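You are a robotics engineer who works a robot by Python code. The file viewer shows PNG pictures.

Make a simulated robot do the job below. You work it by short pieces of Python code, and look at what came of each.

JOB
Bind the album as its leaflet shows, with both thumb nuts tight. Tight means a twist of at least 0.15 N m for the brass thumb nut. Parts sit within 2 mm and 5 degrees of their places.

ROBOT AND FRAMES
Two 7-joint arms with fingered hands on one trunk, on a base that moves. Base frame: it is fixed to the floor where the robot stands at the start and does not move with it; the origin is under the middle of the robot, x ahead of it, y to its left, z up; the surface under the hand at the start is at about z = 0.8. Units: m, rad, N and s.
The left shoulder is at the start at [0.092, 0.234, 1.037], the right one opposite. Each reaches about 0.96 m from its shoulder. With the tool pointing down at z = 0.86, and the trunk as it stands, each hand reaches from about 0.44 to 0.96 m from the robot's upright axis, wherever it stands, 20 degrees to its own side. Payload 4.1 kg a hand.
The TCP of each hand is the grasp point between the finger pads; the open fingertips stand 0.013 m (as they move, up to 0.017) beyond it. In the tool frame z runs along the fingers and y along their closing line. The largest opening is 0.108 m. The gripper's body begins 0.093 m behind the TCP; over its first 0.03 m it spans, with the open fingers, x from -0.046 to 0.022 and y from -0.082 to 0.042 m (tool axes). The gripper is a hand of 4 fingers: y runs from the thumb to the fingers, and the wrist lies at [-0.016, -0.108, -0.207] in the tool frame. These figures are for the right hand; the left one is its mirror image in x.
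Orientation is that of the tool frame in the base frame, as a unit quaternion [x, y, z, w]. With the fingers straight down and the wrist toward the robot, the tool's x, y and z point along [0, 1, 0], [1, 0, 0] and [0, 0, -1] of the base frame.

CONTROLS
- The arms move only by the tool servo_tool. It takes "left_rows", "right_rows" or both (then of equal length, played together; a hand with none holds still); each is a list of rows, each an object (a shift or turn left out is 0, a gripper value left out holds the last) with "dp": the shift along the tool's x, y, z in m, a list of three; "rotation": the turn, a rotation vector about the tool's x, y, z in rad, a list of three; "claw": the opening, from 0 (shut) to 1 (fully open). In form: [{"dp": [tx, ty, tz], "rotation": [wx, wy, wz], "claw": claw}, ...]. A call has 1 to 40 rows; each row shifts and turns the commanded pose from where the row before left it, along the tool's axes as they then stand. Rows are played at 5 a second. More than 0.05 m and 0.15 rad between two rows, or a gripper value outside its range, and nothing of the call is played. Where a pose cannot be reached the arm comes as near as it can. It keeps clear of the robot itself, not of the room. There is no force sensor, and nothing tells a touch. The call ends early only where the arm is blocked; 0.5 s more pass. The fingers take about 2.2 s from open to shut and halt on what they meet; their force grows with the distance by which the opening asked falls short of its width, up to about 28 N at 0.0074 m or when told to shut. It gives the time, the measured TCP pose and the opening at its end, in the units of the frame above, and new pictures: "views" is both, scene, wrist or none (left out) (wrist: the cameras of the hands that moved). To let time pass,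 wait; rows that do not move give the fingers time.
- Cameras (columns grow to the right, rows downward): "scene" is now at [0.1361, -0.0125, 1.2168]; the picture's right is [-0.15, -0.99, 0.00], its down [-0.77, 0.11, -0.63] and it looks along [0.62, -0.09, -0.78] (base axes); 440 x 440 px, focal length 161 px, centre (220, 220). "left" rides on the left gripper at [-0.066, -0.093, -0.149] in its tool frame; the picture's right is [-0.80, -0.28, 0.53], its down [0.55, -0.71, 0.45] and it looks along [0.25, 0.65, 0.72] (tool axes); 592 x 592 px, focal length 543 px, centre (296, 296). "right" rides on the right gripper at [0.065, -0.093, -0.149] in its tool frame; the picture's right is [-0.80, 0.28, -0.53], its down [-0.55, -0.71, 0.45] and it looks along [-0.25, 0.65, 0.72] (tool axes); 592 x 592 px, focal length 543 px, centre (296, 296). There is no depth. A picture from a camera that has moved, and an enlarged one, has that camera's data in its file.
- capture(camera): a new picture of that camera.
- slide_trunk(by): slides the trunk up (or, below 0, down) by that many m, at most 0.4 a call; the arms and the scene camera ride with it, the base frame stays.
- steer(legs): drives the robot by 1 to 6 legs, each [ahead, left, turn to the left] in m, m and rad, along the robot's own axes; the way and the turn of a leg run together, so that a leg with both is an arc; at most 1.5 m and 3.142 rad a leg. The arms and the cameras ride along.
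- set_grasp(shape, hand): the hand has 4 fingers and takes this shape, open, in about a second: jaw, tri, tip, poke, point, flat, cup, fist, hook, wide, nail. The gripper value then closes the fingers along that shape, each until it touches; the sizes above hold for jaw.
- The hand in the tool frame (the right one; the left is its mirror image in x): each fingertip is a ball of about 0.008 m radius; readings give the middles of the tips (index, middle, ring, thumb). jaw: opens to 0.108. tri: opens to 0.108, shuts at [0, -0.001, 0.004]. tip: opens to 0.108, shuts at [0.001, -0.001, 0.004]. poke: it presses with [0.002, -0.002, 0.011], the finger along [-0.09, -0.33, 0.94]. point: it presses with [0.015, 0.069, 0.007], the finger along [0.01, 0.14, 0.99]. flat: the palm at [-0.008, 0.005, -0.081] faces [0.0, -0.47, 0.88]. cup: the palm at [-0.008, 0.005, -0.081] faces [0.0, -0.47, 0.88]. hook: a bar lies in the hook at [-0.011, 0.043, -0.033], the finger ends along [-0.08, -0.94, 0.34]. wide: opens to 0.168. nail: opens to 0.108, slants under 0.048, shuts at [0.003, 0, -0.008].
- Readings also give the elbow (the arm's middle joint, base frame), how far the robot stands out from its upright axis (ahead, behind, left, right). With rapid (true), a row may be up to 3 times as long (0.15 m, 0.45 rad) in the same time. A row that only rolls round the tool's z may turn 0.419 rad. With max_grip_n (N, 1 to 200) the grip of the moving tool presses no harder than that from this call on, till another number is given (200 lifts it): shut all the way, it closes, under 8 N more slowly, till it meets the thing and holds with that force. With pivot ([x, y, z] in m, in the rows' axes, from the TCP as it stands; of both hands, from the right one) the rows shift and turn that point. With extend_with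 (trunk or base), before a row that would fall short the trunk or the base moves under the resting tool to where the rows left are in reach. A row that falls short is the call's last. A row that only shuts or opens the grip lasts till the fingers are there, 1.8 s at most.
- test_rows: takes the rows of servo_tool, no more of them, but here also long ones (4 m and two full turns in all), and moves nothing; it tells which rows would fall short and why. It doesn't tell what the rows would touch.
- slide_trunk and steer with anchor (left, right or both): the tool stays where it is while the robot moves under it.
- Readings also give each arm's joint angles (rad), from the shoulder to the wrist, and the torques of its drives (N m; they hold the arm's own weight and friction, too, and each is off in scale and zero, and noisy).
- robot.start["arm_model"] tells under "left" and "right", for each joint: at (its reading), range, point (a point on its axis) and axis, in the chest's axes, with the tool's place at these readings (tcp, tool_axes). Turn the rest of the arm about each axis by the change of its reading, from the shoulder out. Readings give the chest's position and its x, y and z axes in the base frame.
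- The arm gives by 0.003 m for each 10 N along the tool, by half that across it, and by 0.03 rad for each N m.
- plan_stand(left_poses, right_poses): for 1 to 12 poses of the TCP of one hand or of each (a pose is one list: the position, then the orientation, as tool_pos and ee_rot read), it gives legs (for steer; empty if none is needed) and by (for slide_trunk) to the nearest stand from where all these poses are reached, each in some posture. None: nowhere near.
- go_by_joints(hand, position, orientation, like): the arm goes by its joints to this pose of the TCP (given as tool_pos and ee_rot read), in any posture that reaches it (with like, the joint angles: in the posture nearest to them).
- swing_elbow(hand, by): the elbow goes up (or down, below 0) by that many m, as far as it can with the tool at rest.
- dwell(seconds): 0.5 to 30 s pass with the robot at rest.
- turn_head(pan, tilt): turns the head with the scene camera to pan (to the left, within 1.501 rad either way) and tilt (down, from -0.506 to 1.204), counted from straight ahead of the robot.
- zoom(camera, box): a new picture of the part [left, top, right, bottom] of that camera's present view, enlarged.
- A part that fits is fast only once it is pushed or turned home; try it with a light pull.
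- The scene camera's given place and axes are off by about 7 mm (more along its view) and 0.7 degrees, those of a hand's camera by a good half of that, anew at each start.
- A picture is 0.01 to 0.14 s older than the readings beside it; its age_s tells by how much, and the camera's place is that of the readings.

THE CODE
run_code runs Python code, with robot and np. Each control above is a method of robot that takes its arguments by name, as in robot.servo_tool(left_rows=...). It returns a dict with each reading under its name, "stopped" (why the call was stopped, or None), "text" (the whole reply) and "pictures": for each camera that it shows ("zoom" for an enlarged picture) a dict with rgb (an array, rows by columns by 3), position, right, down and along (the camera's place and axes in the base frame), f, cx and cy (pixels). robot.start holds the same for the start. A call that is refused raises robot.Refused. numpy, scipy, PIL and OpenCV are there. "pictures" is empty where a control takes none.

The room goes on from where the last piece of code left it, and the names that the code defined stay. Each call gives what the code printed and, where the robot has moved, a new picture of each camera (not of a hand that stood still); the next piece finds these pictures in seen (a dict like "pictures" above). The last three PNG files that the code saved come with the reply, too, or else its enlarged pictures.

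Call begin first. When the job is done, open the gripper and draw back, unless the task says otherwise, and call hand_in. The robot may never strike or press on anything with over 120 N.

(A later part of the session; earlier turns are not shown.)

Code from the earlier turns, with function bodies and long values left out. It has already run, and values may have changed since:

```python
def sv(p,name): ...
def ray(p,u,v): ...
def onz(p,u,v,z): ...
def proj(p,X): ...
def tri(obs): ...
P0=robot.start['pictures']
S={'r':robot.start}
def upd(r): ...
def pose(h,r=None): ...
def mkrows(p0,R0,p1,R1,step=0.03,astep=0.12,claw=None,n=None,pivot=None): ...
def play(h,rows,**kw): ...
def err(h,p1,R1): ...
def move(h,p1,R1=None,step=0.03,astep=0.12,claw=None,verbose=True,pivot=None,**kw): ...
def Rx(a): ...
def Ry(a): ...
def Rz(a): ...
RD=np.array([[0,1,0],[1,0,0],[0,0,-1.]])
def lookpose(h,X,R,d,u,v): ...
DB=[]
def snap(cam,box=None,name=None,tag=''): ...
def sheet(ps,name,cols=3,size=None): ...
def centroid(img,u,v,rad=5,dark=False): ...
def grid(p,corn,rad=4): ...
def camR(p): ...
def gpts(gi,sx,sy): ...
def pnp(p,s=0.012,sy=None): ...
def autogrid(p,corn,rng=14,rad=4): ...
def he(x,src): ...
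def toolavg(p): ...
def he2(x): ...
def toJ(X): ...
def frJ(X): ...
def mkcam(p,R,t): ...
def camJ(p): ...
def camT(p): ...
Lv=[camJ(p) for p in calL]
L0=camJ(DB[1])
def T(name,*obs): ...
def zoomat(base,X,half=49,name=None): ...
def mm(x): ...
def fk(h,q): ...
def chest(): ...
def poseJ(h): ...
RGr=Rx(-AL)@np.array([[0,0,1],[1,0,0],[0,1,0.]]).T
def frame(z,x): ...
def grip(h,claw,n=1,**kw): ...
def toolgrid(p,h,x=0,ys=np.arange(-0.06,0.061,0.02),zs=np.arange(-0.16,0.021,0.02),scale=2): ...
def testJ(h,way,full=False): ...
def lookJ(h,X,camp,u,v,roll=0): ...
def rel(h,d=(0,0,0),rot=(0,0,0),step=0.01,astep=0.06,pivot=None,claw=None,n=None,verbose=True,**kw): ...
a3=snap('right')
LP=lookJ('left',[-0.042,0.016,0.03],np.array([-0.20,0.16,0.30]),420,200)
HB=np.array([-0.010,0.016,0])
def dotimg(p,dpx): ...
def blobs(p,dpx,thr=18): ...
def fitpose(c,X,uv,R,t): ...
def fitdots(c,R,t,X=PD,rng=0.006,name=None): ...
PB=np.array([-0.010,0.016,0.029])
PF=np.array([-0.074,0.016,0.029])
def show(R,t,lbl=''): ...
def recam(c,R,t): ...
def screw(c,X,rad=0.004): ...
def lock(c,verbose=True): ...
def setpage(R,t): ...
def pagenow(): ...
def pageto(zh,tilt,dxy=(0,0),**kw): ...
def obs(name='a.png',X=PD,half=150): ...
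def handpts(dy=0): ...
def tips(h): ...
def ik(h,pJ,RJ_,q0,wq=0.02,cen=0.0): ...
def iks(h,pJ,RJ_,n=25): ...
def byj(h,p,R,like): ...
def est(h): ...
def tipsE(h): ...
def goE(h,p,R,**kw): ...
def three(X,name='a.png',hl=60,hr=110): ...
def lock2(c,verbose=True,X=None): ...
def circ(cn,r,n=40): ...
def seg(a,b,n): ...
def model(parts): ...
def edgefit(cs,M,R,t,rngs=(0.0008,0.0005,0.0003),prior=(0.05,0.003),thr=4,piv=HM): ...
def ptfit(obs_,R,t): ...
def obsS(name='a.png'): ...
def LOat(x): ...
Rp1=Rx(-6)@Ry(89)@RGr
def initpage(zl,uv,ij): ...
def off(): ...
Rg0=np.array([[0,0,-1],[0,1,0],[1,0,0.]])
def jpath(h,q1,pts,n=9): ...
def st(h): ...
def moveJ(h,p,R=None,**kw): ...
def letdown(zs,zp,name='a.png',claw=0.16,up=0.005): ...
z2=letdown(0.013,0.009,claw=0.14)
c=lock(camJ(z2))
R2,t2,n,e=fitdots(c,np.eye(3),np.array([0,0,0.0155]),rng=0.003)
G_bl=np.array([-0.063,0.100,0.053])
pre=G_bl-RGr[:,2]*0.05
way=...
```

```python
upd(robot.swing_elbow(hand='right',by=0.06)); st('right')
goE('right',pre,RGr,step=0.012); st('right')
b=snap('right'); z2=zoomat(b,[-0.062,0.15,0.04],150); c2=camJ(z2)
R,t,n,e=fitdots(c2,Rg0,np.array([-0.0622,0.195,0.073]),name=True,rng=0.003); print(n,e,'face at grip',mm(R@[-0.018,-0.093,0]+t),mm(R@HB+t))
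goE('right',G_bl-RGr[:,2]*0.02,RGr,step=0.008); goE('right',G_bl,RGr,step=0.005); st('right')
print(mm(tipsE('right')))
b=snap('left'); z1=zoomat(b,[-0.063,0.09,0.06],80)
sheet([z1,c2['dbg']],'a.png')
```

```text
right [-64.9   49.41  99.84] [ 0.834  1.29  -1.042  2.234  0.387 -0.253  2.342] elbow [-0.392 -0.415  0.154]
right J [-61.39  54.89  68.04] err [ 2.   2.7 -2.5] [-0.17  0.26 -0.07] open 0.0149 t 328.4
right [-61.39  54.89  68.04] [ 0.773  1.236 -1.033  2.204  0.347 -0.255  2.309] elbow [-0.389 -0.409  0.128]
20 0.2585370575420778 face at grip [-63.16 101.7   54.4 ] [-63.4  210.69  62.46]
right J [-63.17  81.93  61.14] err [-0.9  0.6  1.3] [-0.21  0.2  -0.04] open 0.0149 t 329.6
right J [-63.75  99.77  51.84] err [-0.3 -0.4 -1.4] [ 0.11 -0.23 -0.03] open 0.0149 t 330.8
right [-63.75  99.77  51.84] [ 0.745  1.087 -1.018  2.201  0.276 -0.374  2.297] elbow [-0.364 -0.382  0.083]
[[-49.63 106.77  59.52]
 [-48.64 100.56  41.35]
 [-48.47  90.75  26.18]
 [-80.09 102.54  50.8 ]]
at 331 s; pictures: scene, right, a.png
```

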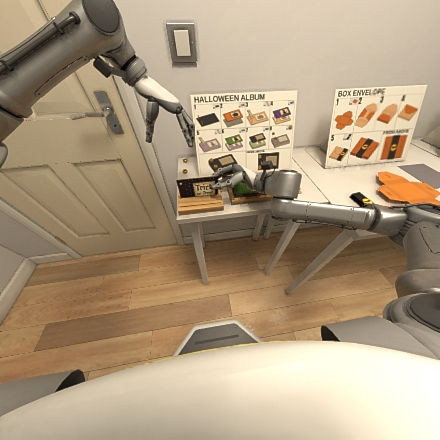

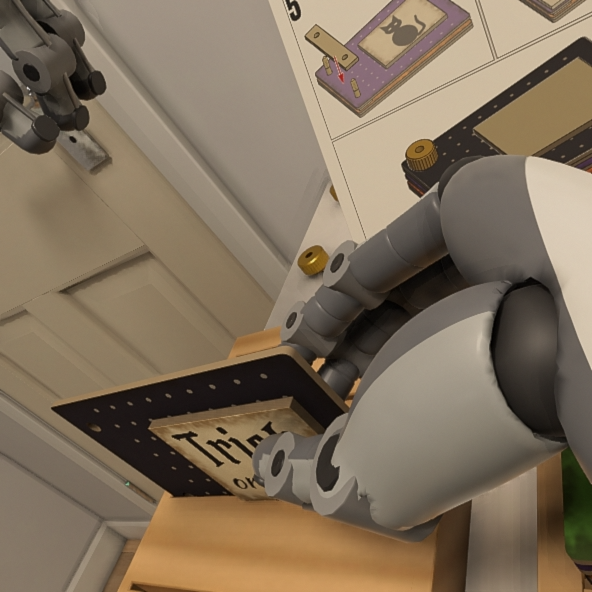

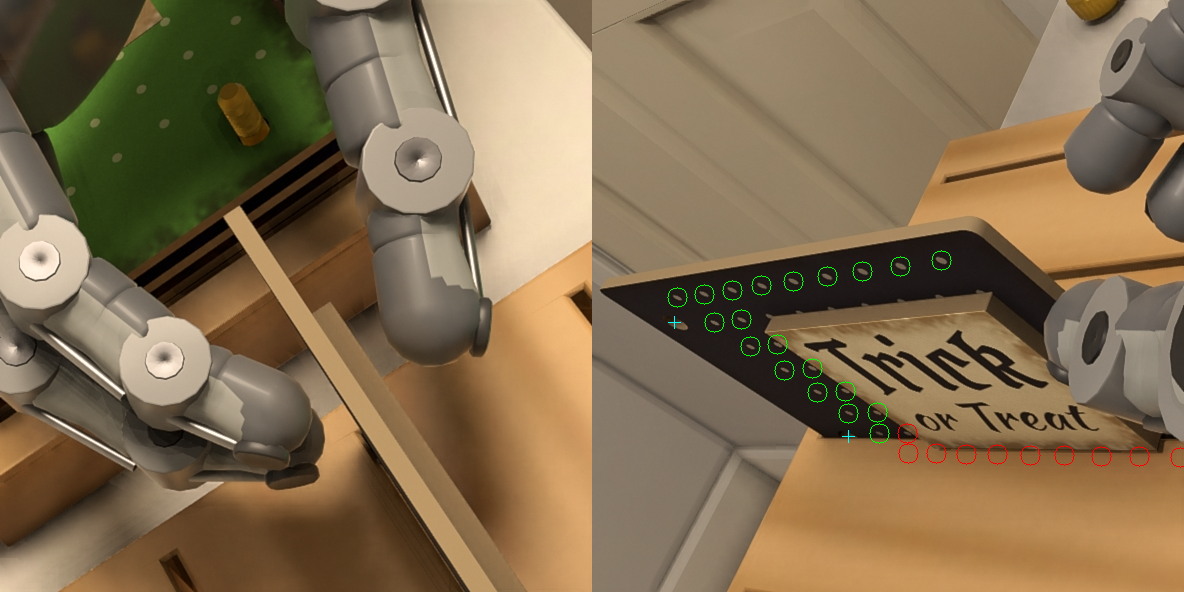

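```python
grip('right',0.0,max_grip_n=18)
rel('right',[0,0,0.03],step=0.004); print(S['r']['right_fingertips']); st('right')
a1=snap('right')
moveJ('left',[-0.12,0.38,0.26],LP[1])
rel('right',[0,0,0.05],step=0.01); st('right')
if S['r']['right_joint angles'][5]>-0.4:
    upd(robot.swing_elbow(hand='right',by=-0.05)); st('right')
way=[([-0.06,0.03,0.16],Ry(15)@RGr),([-0.05,-0.05,0.16],Ry(40)@RGr),([-0.03,-0.095,0.14],Rp1),([-0.02,-0.096,0.09],Rp1)]
if testJ('right',way):
    moveJ('right',*way[0],step=0.015,astep=0.06); st('right'); moveJ('right',*way[1],step=0.015,astep=0.06); st('right'); moveJ('right',*way[2],astep=0.06); moveJ('right',*way[3],step=0.01); st('right')
    moveJ('left',[-0.10,0.26,0.22],LP[1]); moveJ('left',*LP)
    zr=snap('right',[40,300,332,592]); b=snap('left'); zl=zoomat(b,[-0.042,-0.025,0.06],150)
    sheet([zr,zl,a1],'a.png')
```

```text
right opening 0.0017 [[0.0084, 0.0092, 0.0047], [-0.0103, 0.0081, 0.0036], [-0.0276, 0.009, 0.0008], [0.0007, -0.0097, 0.0024]]
right J [-62.97  99.98  82.64] err [0.4 0.2 0.9] [-0.12  0.31 -0.  ] open 0.0017 t 334.4
[[0.0084, 0.0092, 0.0047], [-0.0091, 0.0077, 0.0039], [-0.0286, 0.0064, -0.0003], [0.0007, -0.0097, 0.0024]]
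right [-62.97  99.98  82.64] [ 0.812  1.127 -1.018  2.232  0.34  -0.394  2.309] elbow [-0.356 -0.387  0.108]
left at [0.338  0.2154 1.0869] err mm [-3.7 -2.6  1.9] deg [ 0.22 -0.35 -0.23] open 0.1079 t 337.2
right J [-62.66  99.17 130.64] err [-0.8 -0.2 -1.9] [-0.06  0.07  0.05] open 0.0017 t 338.9
right [-62.66  99.17 130.64] [ 0.935  1.192 -1.045  2.265  0.419 -0.407  2.356] elbow [-0.348 -0.389  0.154]
[1, 2, 4, 5] every row is in reach
right at [ 0.4899 -0.1043  0.9863] err mm [1.1 0.9 1.3] deg [ 0.33 -0.04  0.07] open 0.0018 t 340.6
right [-58.68  30.6  161.34] [ 1.496  1.484 -1.546  2.267  1.227 -0.162  2.042] elbow [-0.392 -0.41   0.308]
right at [ 0.517  -0.1818  0.9839] err mm [-1.8 -1.8 -1.1] deg [-0.11  0.08  0.26] open 0.0023 t 342.7
right [-52.18 -51.24 158.94] [ 1.527  1.513 -1.375  1.948  2.416 -0.728  1.276] elbow [-0.404 -0.41   0.321]
right at [ 0.5493 -0.2171  0.9667] err mm [-0.3  1.4  1.7] deg [-0.14  0.03 -0.18] open 0.0027 t 346.2
right at [ 0.5601 -0.2168  0.9142] err mm [ 0.6  0.1 -0.8] deg [-0.19 -0.07 -0.08] open 0.003 t 347.9
right [-19.4  -96.05  89.24] [ 1.511  1.189 -1.459  1.319  2.611 -1.485  1.58 ] elbow [-0.3   -0.345  0.286]
left at [0.3921 0.1075 1.043 ] err mm [ 0.5  0.5 -2. ] deg [ 0.27 -0.21  0.28] open 0.1079 t 350.2
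left at [0.4259 0.0062 0.9684] err mm [2.4 0.1 0.7] deg [ 0.17  0.15 -0.06] open 0.1079 t 351.7
at 352 s; pictures: scene, right, left, a.png
```

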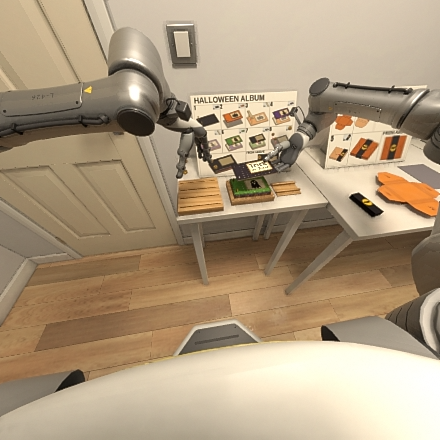

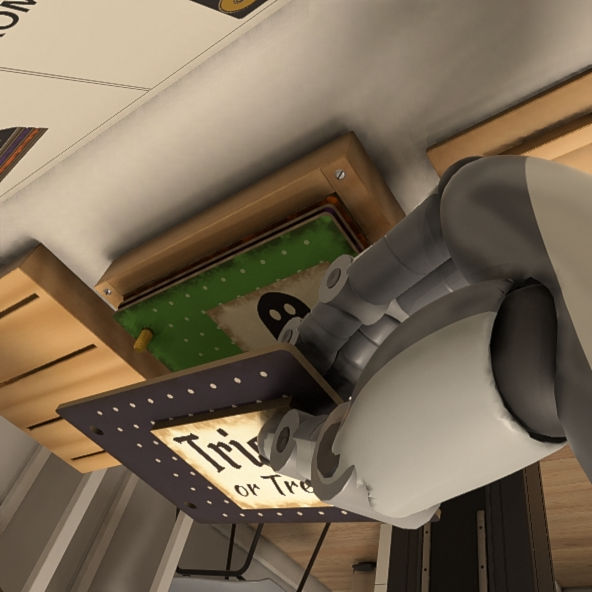

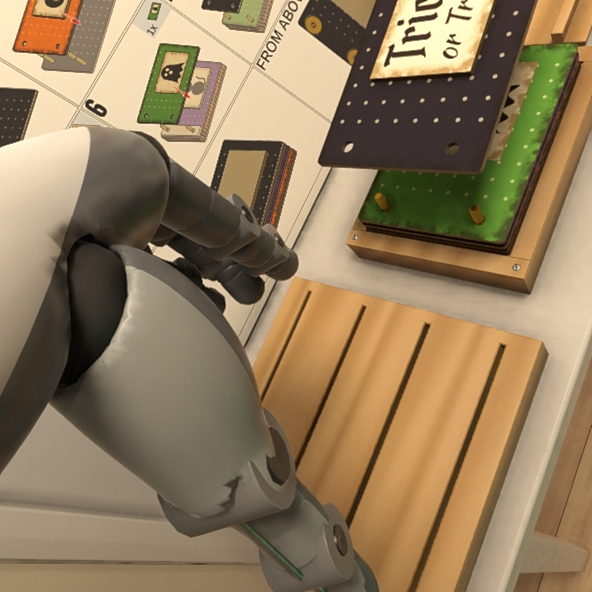

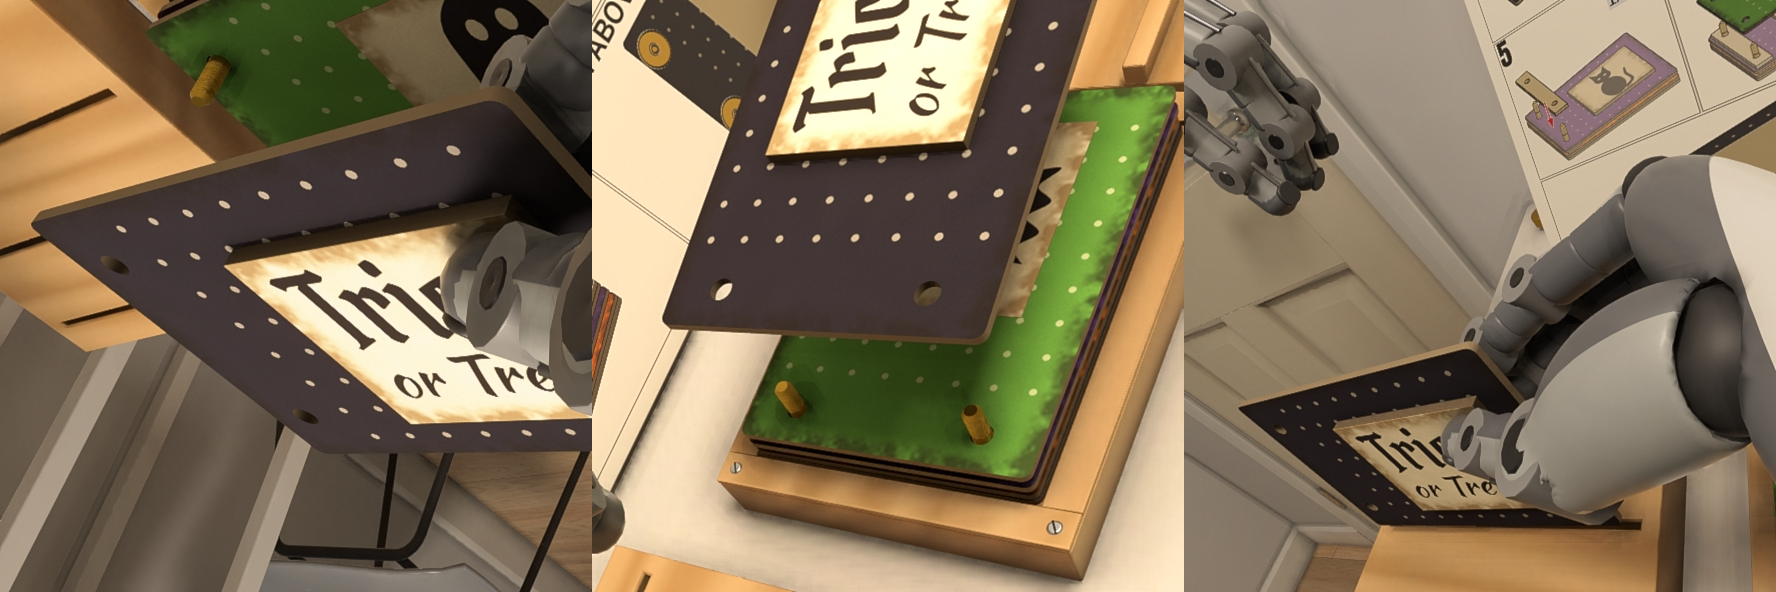

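```python
initpage(zl,[(711-592,240),(985-592,236),(1037-592,68),(749-592,134)],[(0,0),(0,7),(4,7),(3,0)])
pageto(0.040,11.5,step=0.006); obs(); print(off()); handpts()
pageto(0.0355,11.5,step=0.002,astep=0.02); obs(); print(off()); handpts()
```

```text
screws 2 corr [-0.05  0.03 -0.57] res [-0.02 -0.06  0.04  0.08]
[0.4777 0.3175 0.3457 0.5824]
init HB [-10.69  13.09  78.79] HF [-74.64  11.58  80.5 ] rpy [-5.66  1.53  1.35]
25 0.0713069777178211
right J [-21.38 -91.4   63.14] err [-0.4 -0.8 -0.1] [ 0.13 -0.11  0.03] open 0.0033 t 353.2
screws 2 corr [ 0.72 -0.29 -0.16] res [-0.04 -0.05  0.04  0.05]
left  HB [-10.14  16.64  40.68] HF [-74.14  16.54  40.55] rpy [-11.55  -0.12   0.09]
   dots 30 0.09
right HB [-10.59  16.76  40.54] HF [-74.59  16.77  40.51] rpy [-11.56  -0.03  -0.01]
0.0004181129880614039
[[-33.0, -89.0, 44.0], [-28.0, -105.0, 31.0], [-24.0, -119.0, 25.0], [-19.0, -134.0, 20.0], [-44.0, -115.0, 34.0], [-39.0, -129.0, 29.0], [-34.0, -144.0, 26.0], [-2.0, -183.0, 35.0], [-24.0, -195.0, 39.0]]
right J [-21.72 -93.07  56.24] err [-0.3 -1.3 -1.6] [-0.05 -0.1   0.25] open 0.0032 t 354.3
screws 2 corr [ 0.59 -0.27  0.  ] res [-0.03 -0.06  0.02  0.06]
left  HB [-10.39  16.41  35.58] HF [-74.39  16.46  35.55] rpy [-11.36  -0.03  -0.05]
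   dots 30 0.09
right HB [-11.36  15.45  34.36] HF [-75.36  15.42  34.36] rpy [-11.39   0.     0.02]
0.00044673126811942094
[[-34.0, -91.0, 37.0], [-28.0, -107.0, 24.0], [-24.0, -121.0, 18.0], [-19.0, -135.0, 13.0], [-44.0, -117.0, 28.0], [-39.0, -131.0, 22.0], [-34.0, -146.0, 19.0], [-2.0, -185.0, 28.0], [-24.0, -197.0, 32.0]]
at 354 s; pictures: scene, right, a.png
```

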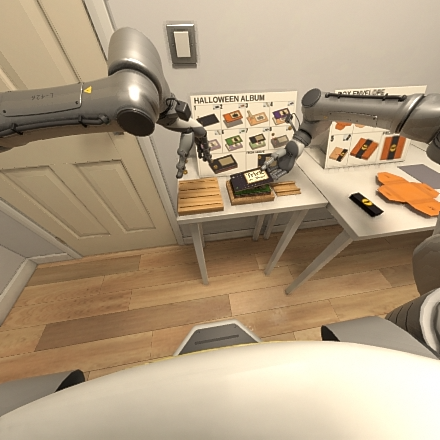

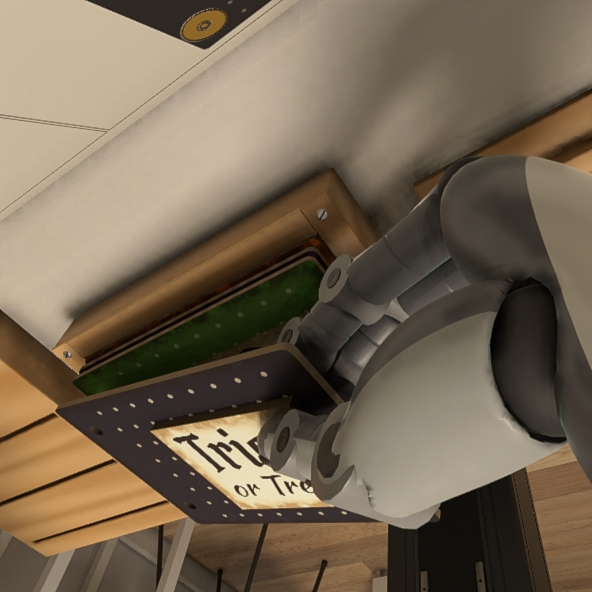

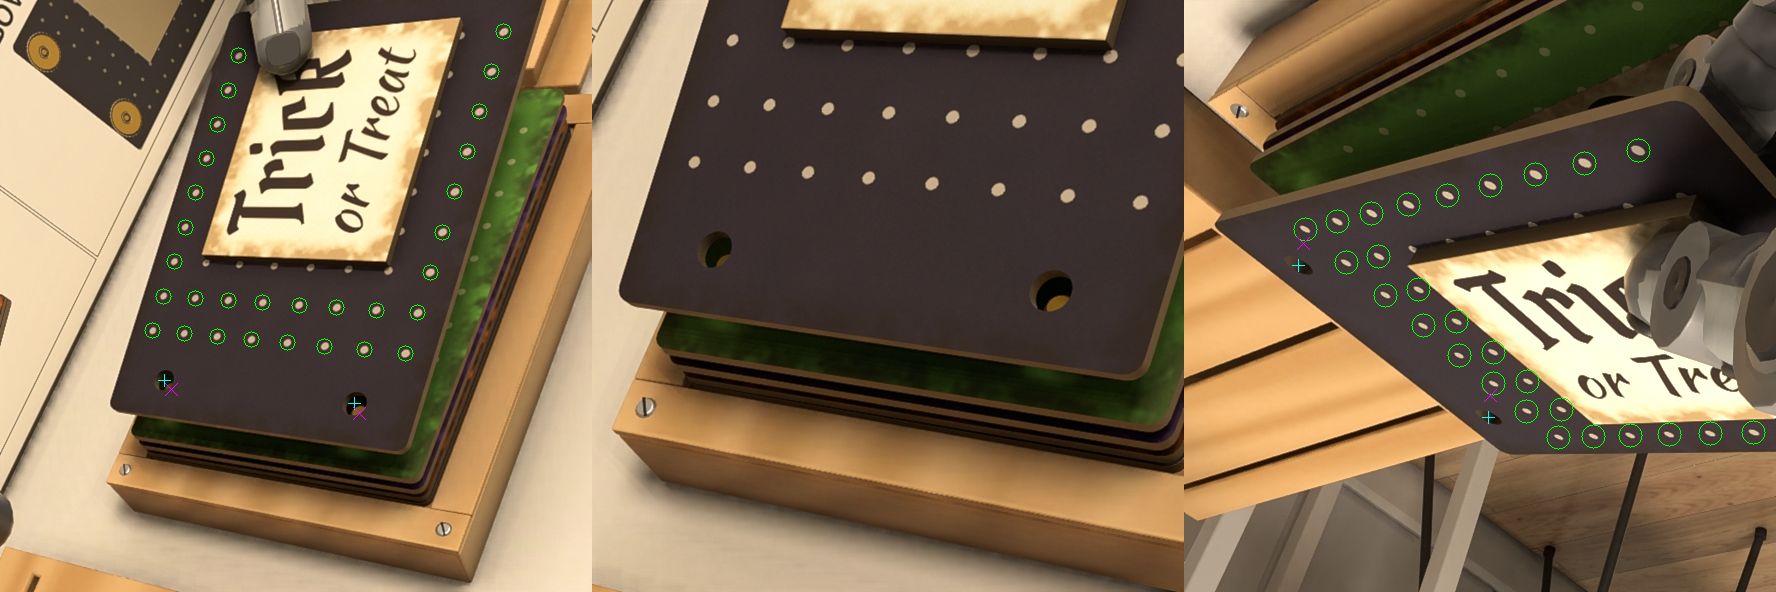

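```python
pageto(0.0325,12.3,step=0.001,astep=0.01); obs(); print(off())
if off()<0.0011:
    pageto(0.025,14.8,step=0.001,astep=0.01); obs('b.png'); handpts()
```

```text
right J [-20.72 -92.4   55.44] err [0.5 0.5 0.5] [ 0.2   0.18 -0.14] open 0.0032 t 355.2
screws 2 corr [ 0.61 -0.29 -0.11] res [-0.03 -0.06  0.03  0.06]
left  HB [-8.98 15.97 32.5 ] HF [-72.98  16.04  32.73] rpy [-12.03   0.21  -0.07]
   dots 30 0.09
right HB [-9.92 15.11 31.22] HF [-73.92  15.11  31.5 ] rpy [-12.1    0.25  -0.  ]
0.0010537445143889445
right J [-21.53 -89.6   52.84] err [ 0.2  1.2 -0.2] [ 0.01 -0.16 -0.23] open 0.0032 t 356.7
screws 2 corr [ 0.62 -0.13  0.12] res [-0.01 -0.08 -0.    0.09]
left  HB [-10.22  16.98  26.22] HF [-74.18  17.    24.05] rpy [-14.51  -1.94  -0.02]
   dots 30 0.09
right HB [-10.01  17.11  24.77] HF [-73.98  17.14  22.73] rpy [-14.63  -1.83  -0.02]
[[-33.0, -88.0, 33.0], [-28.0, -105.0, 22.0], [-24.0, -120.0, 16.0], [-19.0, -135.0, 12.0], [-44.0, -115.0, 26.0], [-39.0, -129.0, 21.0], [-34.0, -145.0, 19.0], [-2.0, -183.0, 31.0], [-25.0, -195.0, 35.0]]
at 357 s; pictures: scene, right, a.png, b.png
```

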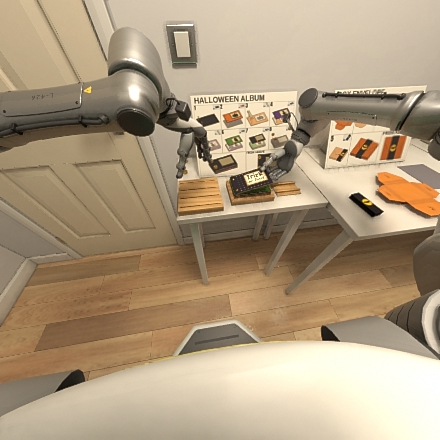

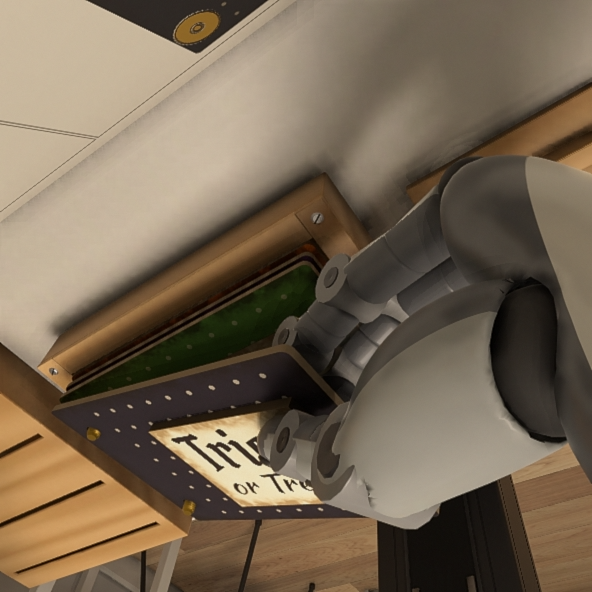

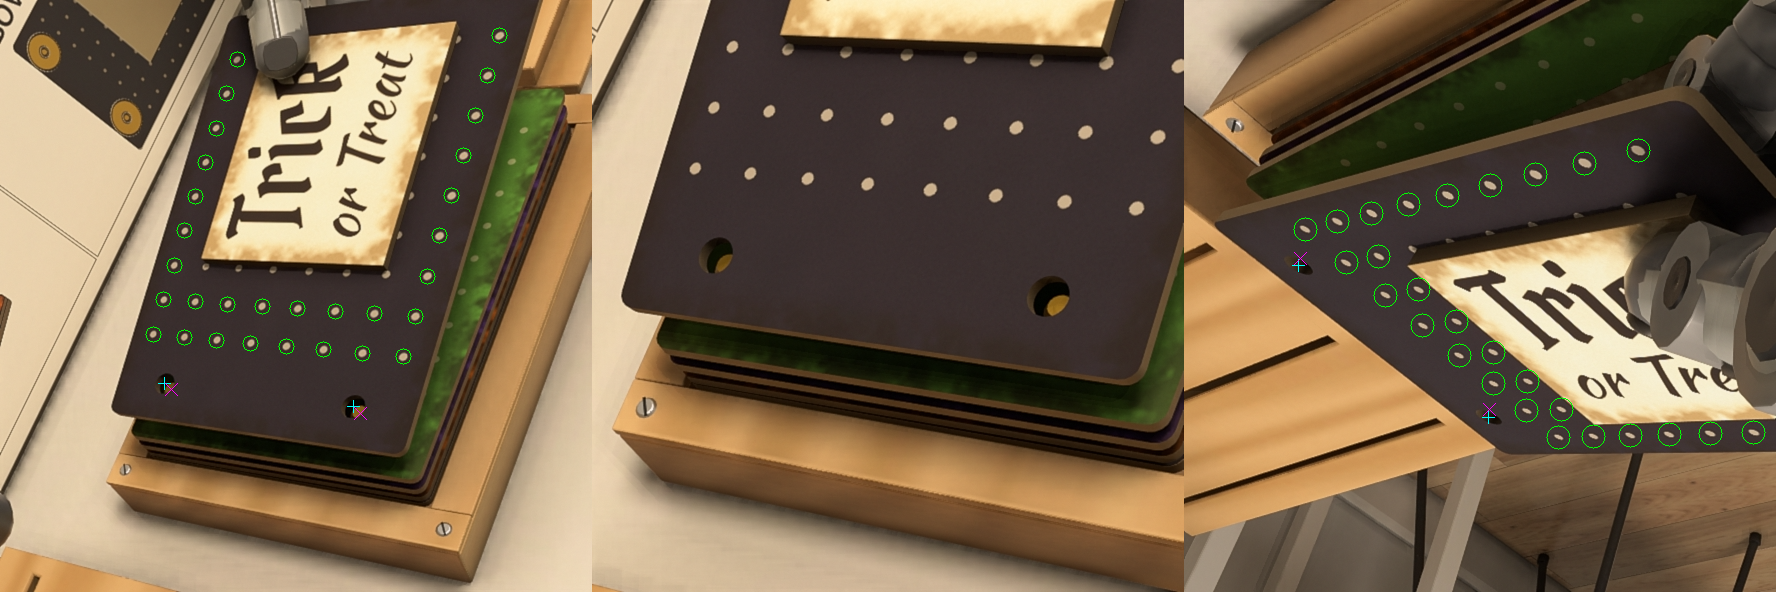

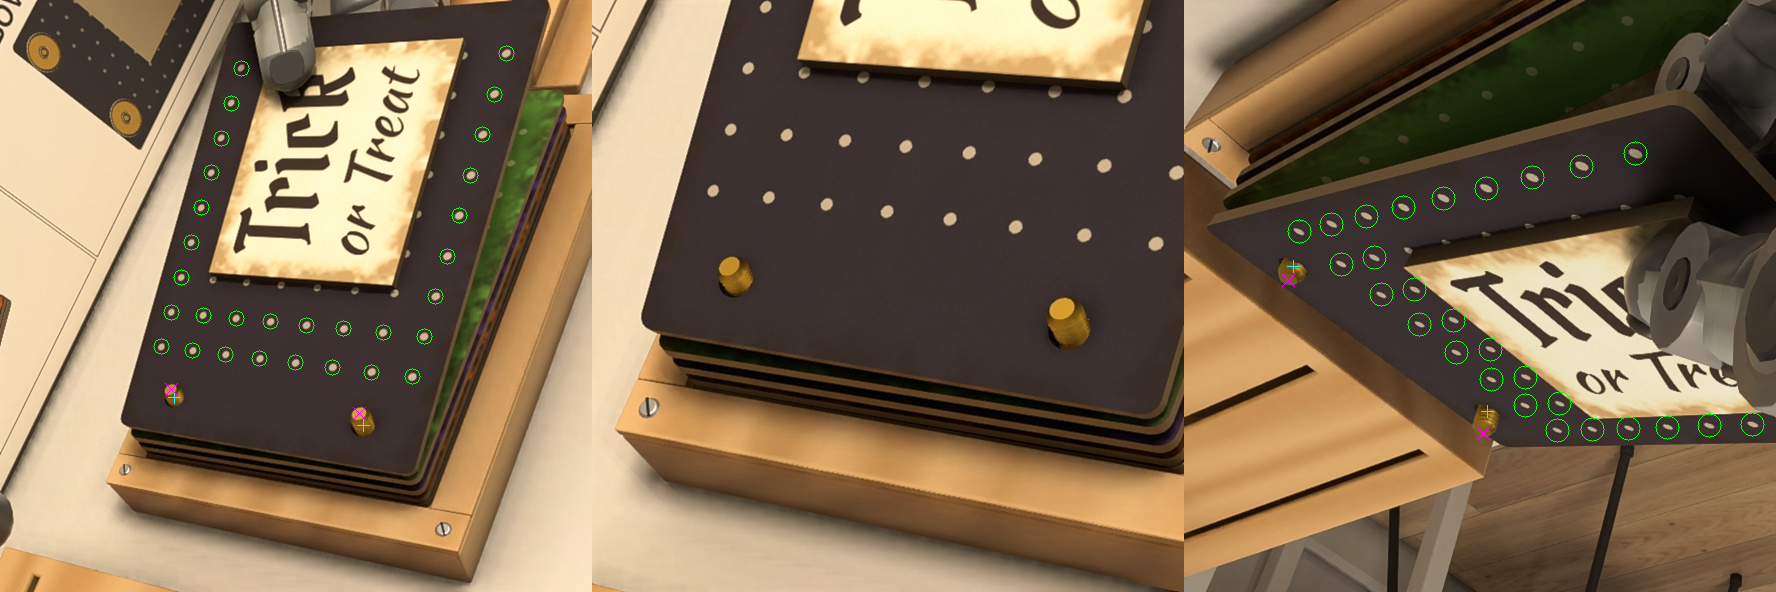

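```python
pageto(0.0238,15.2,step=0.001,astep=0.01); handpts()
z2=letdown(0.016,0.016,claw=0.16,up=0.005)
c=lock(camJ(z2)); R2,t2,n,e=fitdots(c,np.eye(3),np.array([0,0,0.0185]),rng=0.003); show(R2,t2,'cover'); print(n,e,mm(R2@[-0.042,-0.042,0]+t2))
```

```text
right J [-21.28 -90.6   52.34] err [-0.9 -0.7  0.3] [-0.03 -0.12  0.25] open 0.0032 t 358.0
[[-34.0, -90.0, 33.0], [-29.0, -107.0, 21.0], [-24.0, -121.0, 16.0], [-20.0, -136.0, 12.0], [-44.0, -116.0, 26.0], [-40.0, -130.0, 22.0], [-35.0, -146.0, 19.0], [-2.0, -184.0, 31.0], [-24.0, -196.0, 36.0]]
right J [-21.05 -91.69  56.44] err [ 0.2 -1.1 -0.9] [0. 0. 0.] open 0.0173 t 359.4
right opening 0.0178 [[0.0093, 0.0161, 0.0037], [-0.0097, 0.0161, 0.005], [-0.0262, 0.0169, -0.0002], [0.0004, -0.0168, 0.0032]]
[[-33.0, -93.0, 30.0], [-29.0, -110.0, 18.0], [-24.0, -124.0, 13.0], [-19.0, -139.0, 9.0], [-44.0, -120.0, 23.0], [-40.0, -134.0, 18.0], [-35.0, -149.0, 16.0], [-2.0, -187.0, 27.0], [-24.0, -199.0, 32.0]]
[-13.88 -89.68  38.99]
right J [-21.35 -88.51  52.14] err [-0.3  1.7 -0.5] [ 0.09 -0.03  0.14] open 0.0181 t 361.9
[[-34.0, -98.0, 27.0], [-29.0, -118.0, 22.0], [-24.0, -134.0, 21.0], [-20.0, -149.0, 22.0], [-44.0, -126.0, 29.0], [-40.0, -141.0, 30.0], [-35.0, -156.0, 32.0], [-2.0, -188.0, 55.0], [-24.0, -198.0, 64.0]]
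[-13.79 -92.33  35.32]
right J [ -20.29 -105.33   46.54] err [ 1.1 -0.7  1.5] [-0.38  0.12 -0.03] open 0.0181 t 364.2
[[-33.0, -119.0, 23.0], [-28.0, -140.0, 21.0], [-23.0, -155.0, 24.0], [-19.0, -170.0, 27.0], [-43.0, -146.0, 30.0], [-39.0, -161.0, 33.0], [-34.0, -176.0, 38.0], [-1.0, -203.0, 66.0], [-23.0, -211.0, 76.0]]
[ -13.19 -111.66   29.91]
right J [ -20.   -120.71   45.24] err [ 0.3  1.  -0.3] [0. 0. 0.] open 0.0181 t 366.6
[[-32.0, -135.0, 22.0], [-27.0, -155.0, 20.0], [-23.0, -170.0, 22.0], [-18.0, -185.0, 26.0], [-43.0, -162.0, 29.0], [-38.0, -176.0, 32.0], [-33.0, -191.0, 37.0], [-1.0, -219.0, 65.0], [-23.0, -227.0, 75.0]]
screws 2 corr [ 0.61 -0.26 -0.03] res [-0.03 -0.04  0.03  0.04]
cover HB [-9.69 16.77 18.87] HF [-73.68  16.5   18.79] rpy [ 0.07 -0.07  0.24]
30 0.10010952138736173 [-41.44 -41.36  18.76]
at 367 s; pictures: scene, right, a.png
```

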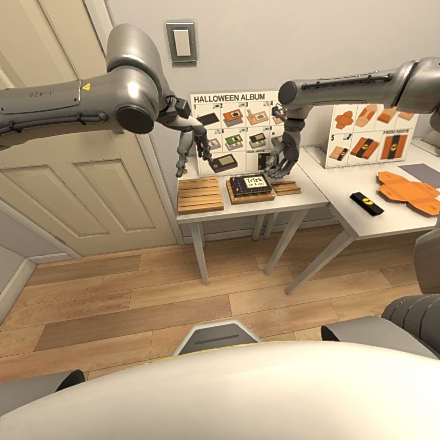

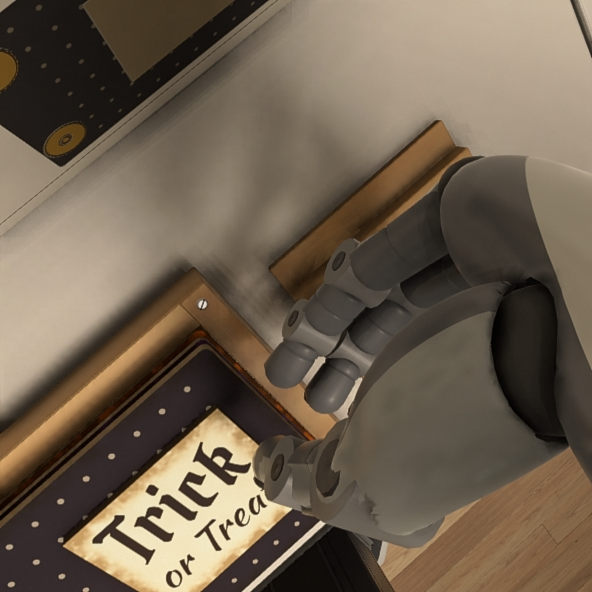

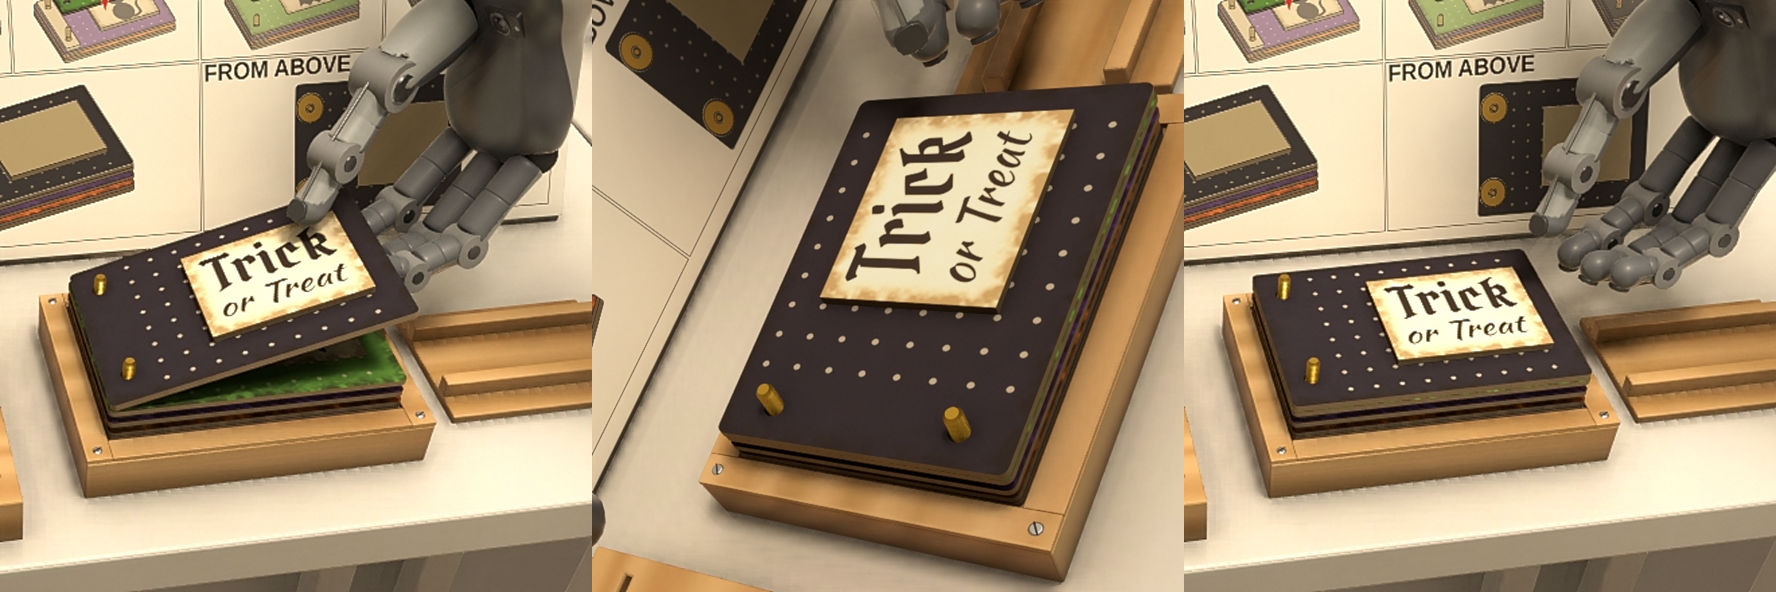

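```python
TOP={'R':R2,'t':t2}
rel('right',[0,-0.01,0.08],step=0.015)
moveJ('right',[-0.12,-0.2,0.2],Rz(40)@RD); st('right')
V1=lookJ('left',[0.19,0.2,-0.02],np.array([-0.03,0.30,0.26]),420,230); V2=lookJ('left',[0.19,0.2,-0.02],np.array([0.10,0.42,0.26]),420,230); print(V1,V2)
NV=[]
if testJ('left',[V1,V2],True):
    for V in (V1,V2):
        moveJ('left',*V); b=snap('left'); NV.append((b,zoomat(b,[0.137,0.208,-0.016],49),zoomat(b,[0.232,0.207,-0.016],49)))
    sheet([x for v in NV for x in v],'a.png')
```

```text
right J [ -21.3  -130.4   125.84] err [-1.3  0.3  0.6] [-0.01 -0.1  -0.04] open 0.0181 t 368.2
right at [ 0.4908 -0.343   1.0241] err mm [ 1.5 -0.1 -0.9] deg [ 0.07  0.22 -0.12] open 0.0181 t 372.6
right [-118.53 -200.47  199.14] [ 1.761  1.772 -1.368  2.119  2.011 -1.049  0.038] elbow [-0.499 -0.428  0.351]
(array([0.0848, 0.3165, 0.1104]), array([[ 0.4115,  0.9114,  0.0035],
       [ 0.9114, -0.4115, -0.0016],
       [-0.    ,  0.0039, -1.    ]])) (array([0.1944, 0.3544, 0.1097]), array([[ 0.9246,  0.381 , -0.0016],
       [ 0.381 , -0.9246,  0.004 ],
       [ 0.    , -0.0043, -1.    ]]))
[2, 4] left hand would fall short: row 4 (row 4: the arm is stretched; short by 0.004 m and 0.017 rad; the last pose is in reach with the trunk moved by 0.05 m; with extend_with the robot looks for a place from which the rows are in reach)
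left fingertips at the last pose, as now bent (base frame): [[0.68, 0.22, 0.93], [0.696, 0.231, 0.93], [0.71, 0.242, 0.934], [0.619, 0.327, 0.932]]
at 373 s; pictures: scene, right
```

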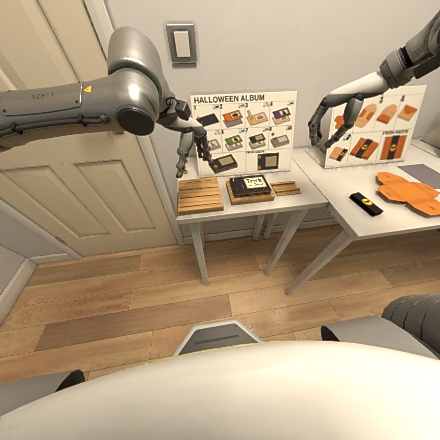

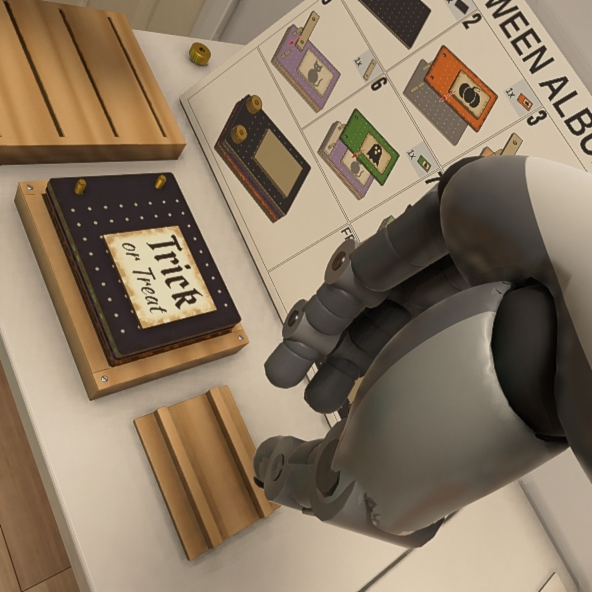

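```python
z1=snap('scene',[60,70,140,150]); z2=snap('scene',[150,5,220,75])
ids=[p['id'] for p in DB if p['cam']=='right' and p['f']<600]
sw=min((DB[i] for i in ids),key=lambda p:np.linalg.norm(toJ(p['tp'])-[-0.05,-0.08,0.24])); print(toJ(sw['tp']))
sheet([z1,a3,z2],'a.png',size=592); ZS=(z1,z2)
```

```text
[-0.0812 -0.1022  0.1447]
at 373 s; pictures: a.png
```

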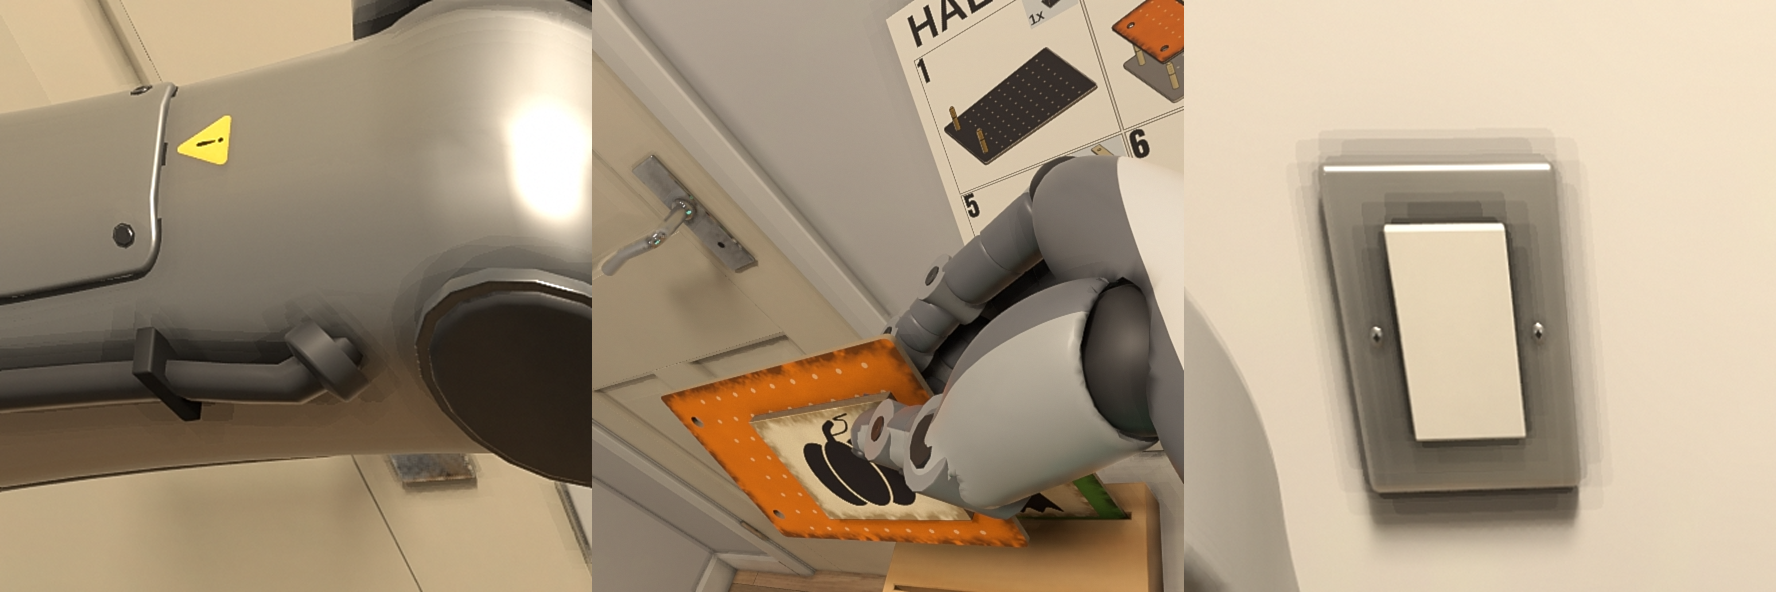

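```python
k=440/592
sS=camJ(dict(P0['scene'],cam='scene'))
T('plate bottom',(camJ(a3),748-592,265),(camJ(ZS[0]),434*k,483*k))
T('switch TL',(sS,123,22),(camJ(ZS[1]),(1324-1184)*k,165*k))
T('switch BR',(sS,165,68),(camJ(ZS[1]),(1578-1184)*k,488*k))
T('handle hub',(sS,35,146),(camJ(a3),686-592,211))
T('handle bend',(sS,16,148),(camJ(a3),655-592,240))
T('leaflet TL',(sS,163,107),(camJ(a3),886-592,20))
V1=lookJ('left',[0.19,0.2,-0.02],np.array([-0.05,0.28,0.28]),420,230); print(V1)
if testJ('left',[V1],True):
    moveJ('left',*V1); b=snap('left'); NV=[(b,zoomat(b,[0.137,0.208,-0.016],49),zoomat(b,[0.232,0.207,-0.016],49))]
    sheet(NV[0],'a.png')
```

```text
plate bottom [290.1 479.7  98.4] res 0.7
switch TL [250.7 187.  409.4] res 2.9
switch BR [291.9 105.7 322.3] res 0.6
handle hub [344.6 566.1 163.6] res 8.1
handle bend [303.8 594.4 171.1] res 1.7
leaflet TL [236.6 144.1 240.5] res 0.1
(array([0.0608, 0.309 , 0.1293]), array([[ 0.3138,  0.9495, -0.0072],
       [ 0.9495, -0.3138,  0.0024],
       [ 0.    , -0.0076, -1.    ]]))
[2] every row is in reach
left fingertips at the last pose, as now bent (base frame): [[0.593, 0.184, 0.949], [0.595, 0.202, 0.949], [0.597, 0.22, 0.953], [0.473, 0.207, 0.952]]
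left at [0.5331 0.1967 0.9527] err mm [-1.6  1.4 -1.6] deg [0.07 0.13 0.23] open 0.1079 t 374.7
at 375 s; pictures: scene, left, a.png
```

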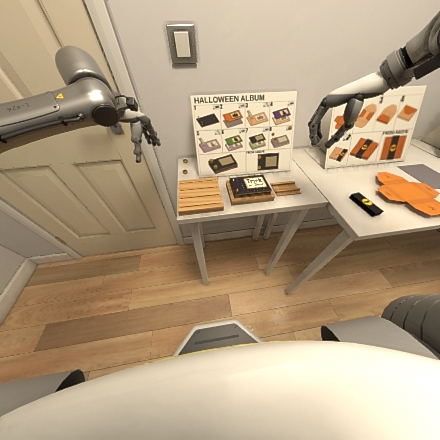

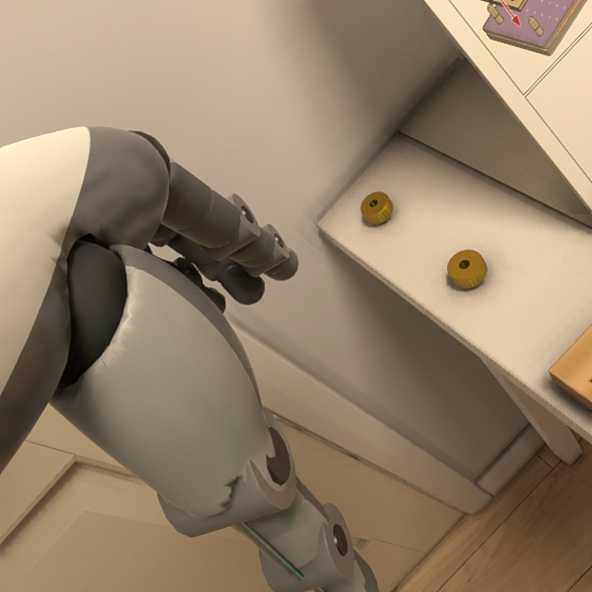

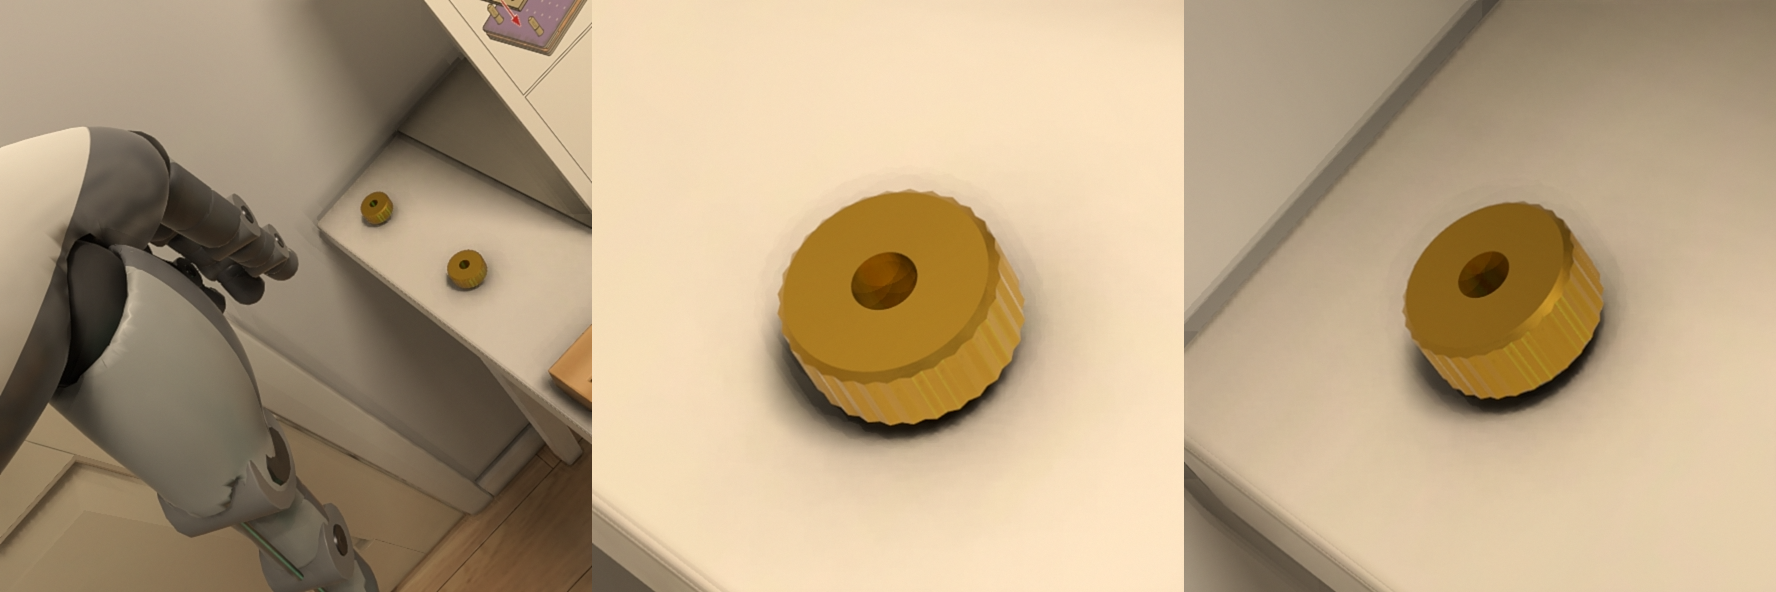

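```python
zb=camJ(DB[4]); print(DB[4]['cam'],DB[4]['f'])
cF=camJ(NV[0][1]);cB=camJ(NV[0][2]); c0=camJ(NV[0][0])
NF=T('nutF',(cF,884-592,280.5),(zb,334.5,472),(Lv[5],153.5,523))
NB=T('nutB',(cB,1483.5-1184,274.5),(zb,169.5,154),(Lv[5],67,491))
d=np.linalg.norm(NF-cF['position']); z=(NF-cF['position'])@cF['along']
for n_,(u,v) in dict(h1=(851,290),h2=(917,271),o1=(779,305),o2=(1001,240)).items(): p_=onz(cF,u-592,v,NF[2]-(0.001 if n_[0]=='o' else 0)); print(n_,mm(p_),mm(np.linalg.norm((p_-NF)[:2])))
print('table corner',mm(onz(c0,318,224,-0.024)),'leaflet base',mm(onz(c0,400,131,-0.024)),mm(onz(c0,590,226,-0.024)))
T('table BL',(c0,318,224),(L0,205,148))
T('leaflet back foot',(c0,400,131),(L0,272,91))
for zz in (-0.021,-0.022,-0.023,-0.024): print(zz,mm(np.linalg.norm((onz(cF,905-592,424,zz)-NF)[:2])),mm(np.linalg.norm((onz(cF,1000-592,370,zz)-NF)[:2])))
```

```text
left 2141.4
nutF [136.  208.  -11.7] res 1.2
nutB [229.8 205.7 -12.8] res 3.9
h1 [138.36 210.6  -11.74] 3.52
h2 [134.06 205.27 -11.74] 3.32
o1 [144.28 215.8  -12.74] 11.39
o2 [129.87 197.76 -12.74] 11.91
table corner [272.4  241.16 -24.  ] leaflet base [274.12 141.32 -24.  ] [ 98.61 146.01 -24.  ]
table BL [274.2 240.9 -26.3] res 0.5
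leaflet back foot [240.  156.    8.1] res 0.3
-0.021 11.75 11.36
-0.022 11.21 10.8
-0.023 10.68 10.25
-0.024 10.17 9.7
at 375 s; pictures: none, as the robot has not moved
```

```python
def Y(psi): return Rz(psi)@RD
print('nutF'); testJ('left',[([0.136,0.208,0.08],Y(-15)),([0.136,0.208,-0.012],Y(-15))])
print('nutB'); testJ('left',[([0.136,0.208,0.08],Y(-45)),([0.23,0.206,-0.012],Y(-45))])
for P in (PF,PB):
    p=P+[0,0,0.006]
    print('left ccw'); testJ('left',[(p+[0,0,0.08],Y(-15))]+[(p,Y(a)) for a in range(0,141,20)])
    print('left cw'); testJ('left',[(p+[0,0,0.08],Y(-15))]+[(p,Y(a)) for a in range(-20,-241,-20)])
p=PF+[0,0,0.006]
print('right ccw'); testJ('right',[(p+[0,0,0.08],Y(40))]+[(p,Y(a)) for a in range(40,241,20)])
print('right cw'); testJ('right',[(p+[0,0,0.08],Y(40))]+[(p,Y(a)) for a in range(40,-161,-20)])
st('left');st('right')
```

```text
nutF
[1, 2] every row is in reach
nutB
[1, 2] every row is in reach
left ccw
[2, 3, 4, 5, 6, 7, 8, 9, 10] left hand would fall short: row 9, 10 (row 9: the arm would meet the robot's body; short by 0.0 m and 0.314 rad; the last pose is in reach with the trunk moved by 0.05 m; with extend_with the robot looks for a place from which the rows are in reach)
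left cw
[2, 3, 4, 5, 6, 7, 8, 9, 10, 11, 12, 13, 14] left hand would fall short: row 13, 14 (row 13: joint 6 at its end (1 is at the shoulder); short by 0.001 m and 0.227 rad; the last pose is in reach with the trunk moved by 0.05 m; with extend_with the robot looks for a place from which the rows are in reach)
left ccw
[2, 3, 4, 5, 6, 7, 8, 9, 10] left hand would fall short: row 8, 9, 10 (row 8: the arm would meet the robot's body; short by 0.0 m and 0.07 rad; no clear posture reaches the last pose from here; it does with the base 0.071 m ahead and -0.071 to the left; it does with the tool turned by [-0.227, -0.471, 0.0] rad about the base axes; with extend_with the robot looks for a place from which the rows are in reach)
left cw
[2, 3, 4, 5, 6, 7, 8, 9, 10, 11, 12, 13, 14] left hand would fall short: row 10, 11, 12, 13, 14 (row 10: the arm is stretched; short by 0.001 m and 0.175 rad; no clear posture reaches the last pose from here; it does with the base 0.071 m ahead and -0.071 to the left; it does with the tool turned by [-0.367, -0.367, 0.0] rad about the base axes; with extend_with the robot looks for a place from which the rows are in reach)
right ccw
[2, 3, 4, 5, 6, 7, 8, 9, 10, 11, 12, 13] every row is in reach
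right cw
[2, 3, 4, 5, 6, 7, 8, 9, 10, 11, 12, 13] right hand would fall short: row 13 (row 13: joint 3, 5, 7 at its end (1 is at the shoulder); short by 0.001 m and 0.349 rad; another posture of the arm reaches the last pose; with extend_with the robot looks for a place from which the rows are in reach)
left [ 59.67 310.71 127.74] [ 1.475  1.042 -1.143  1.864  1.251 -1.246  0.894] elbow [-0.252  0.619  0.274]
right [-119.04 -200.44  199.54] [ 1.761  1.772 -1.368  2.121  2.009 -1.047  0.04 ] elbow [-0.5   -0.427  0.353]
at 375 s; pictures: scene
```

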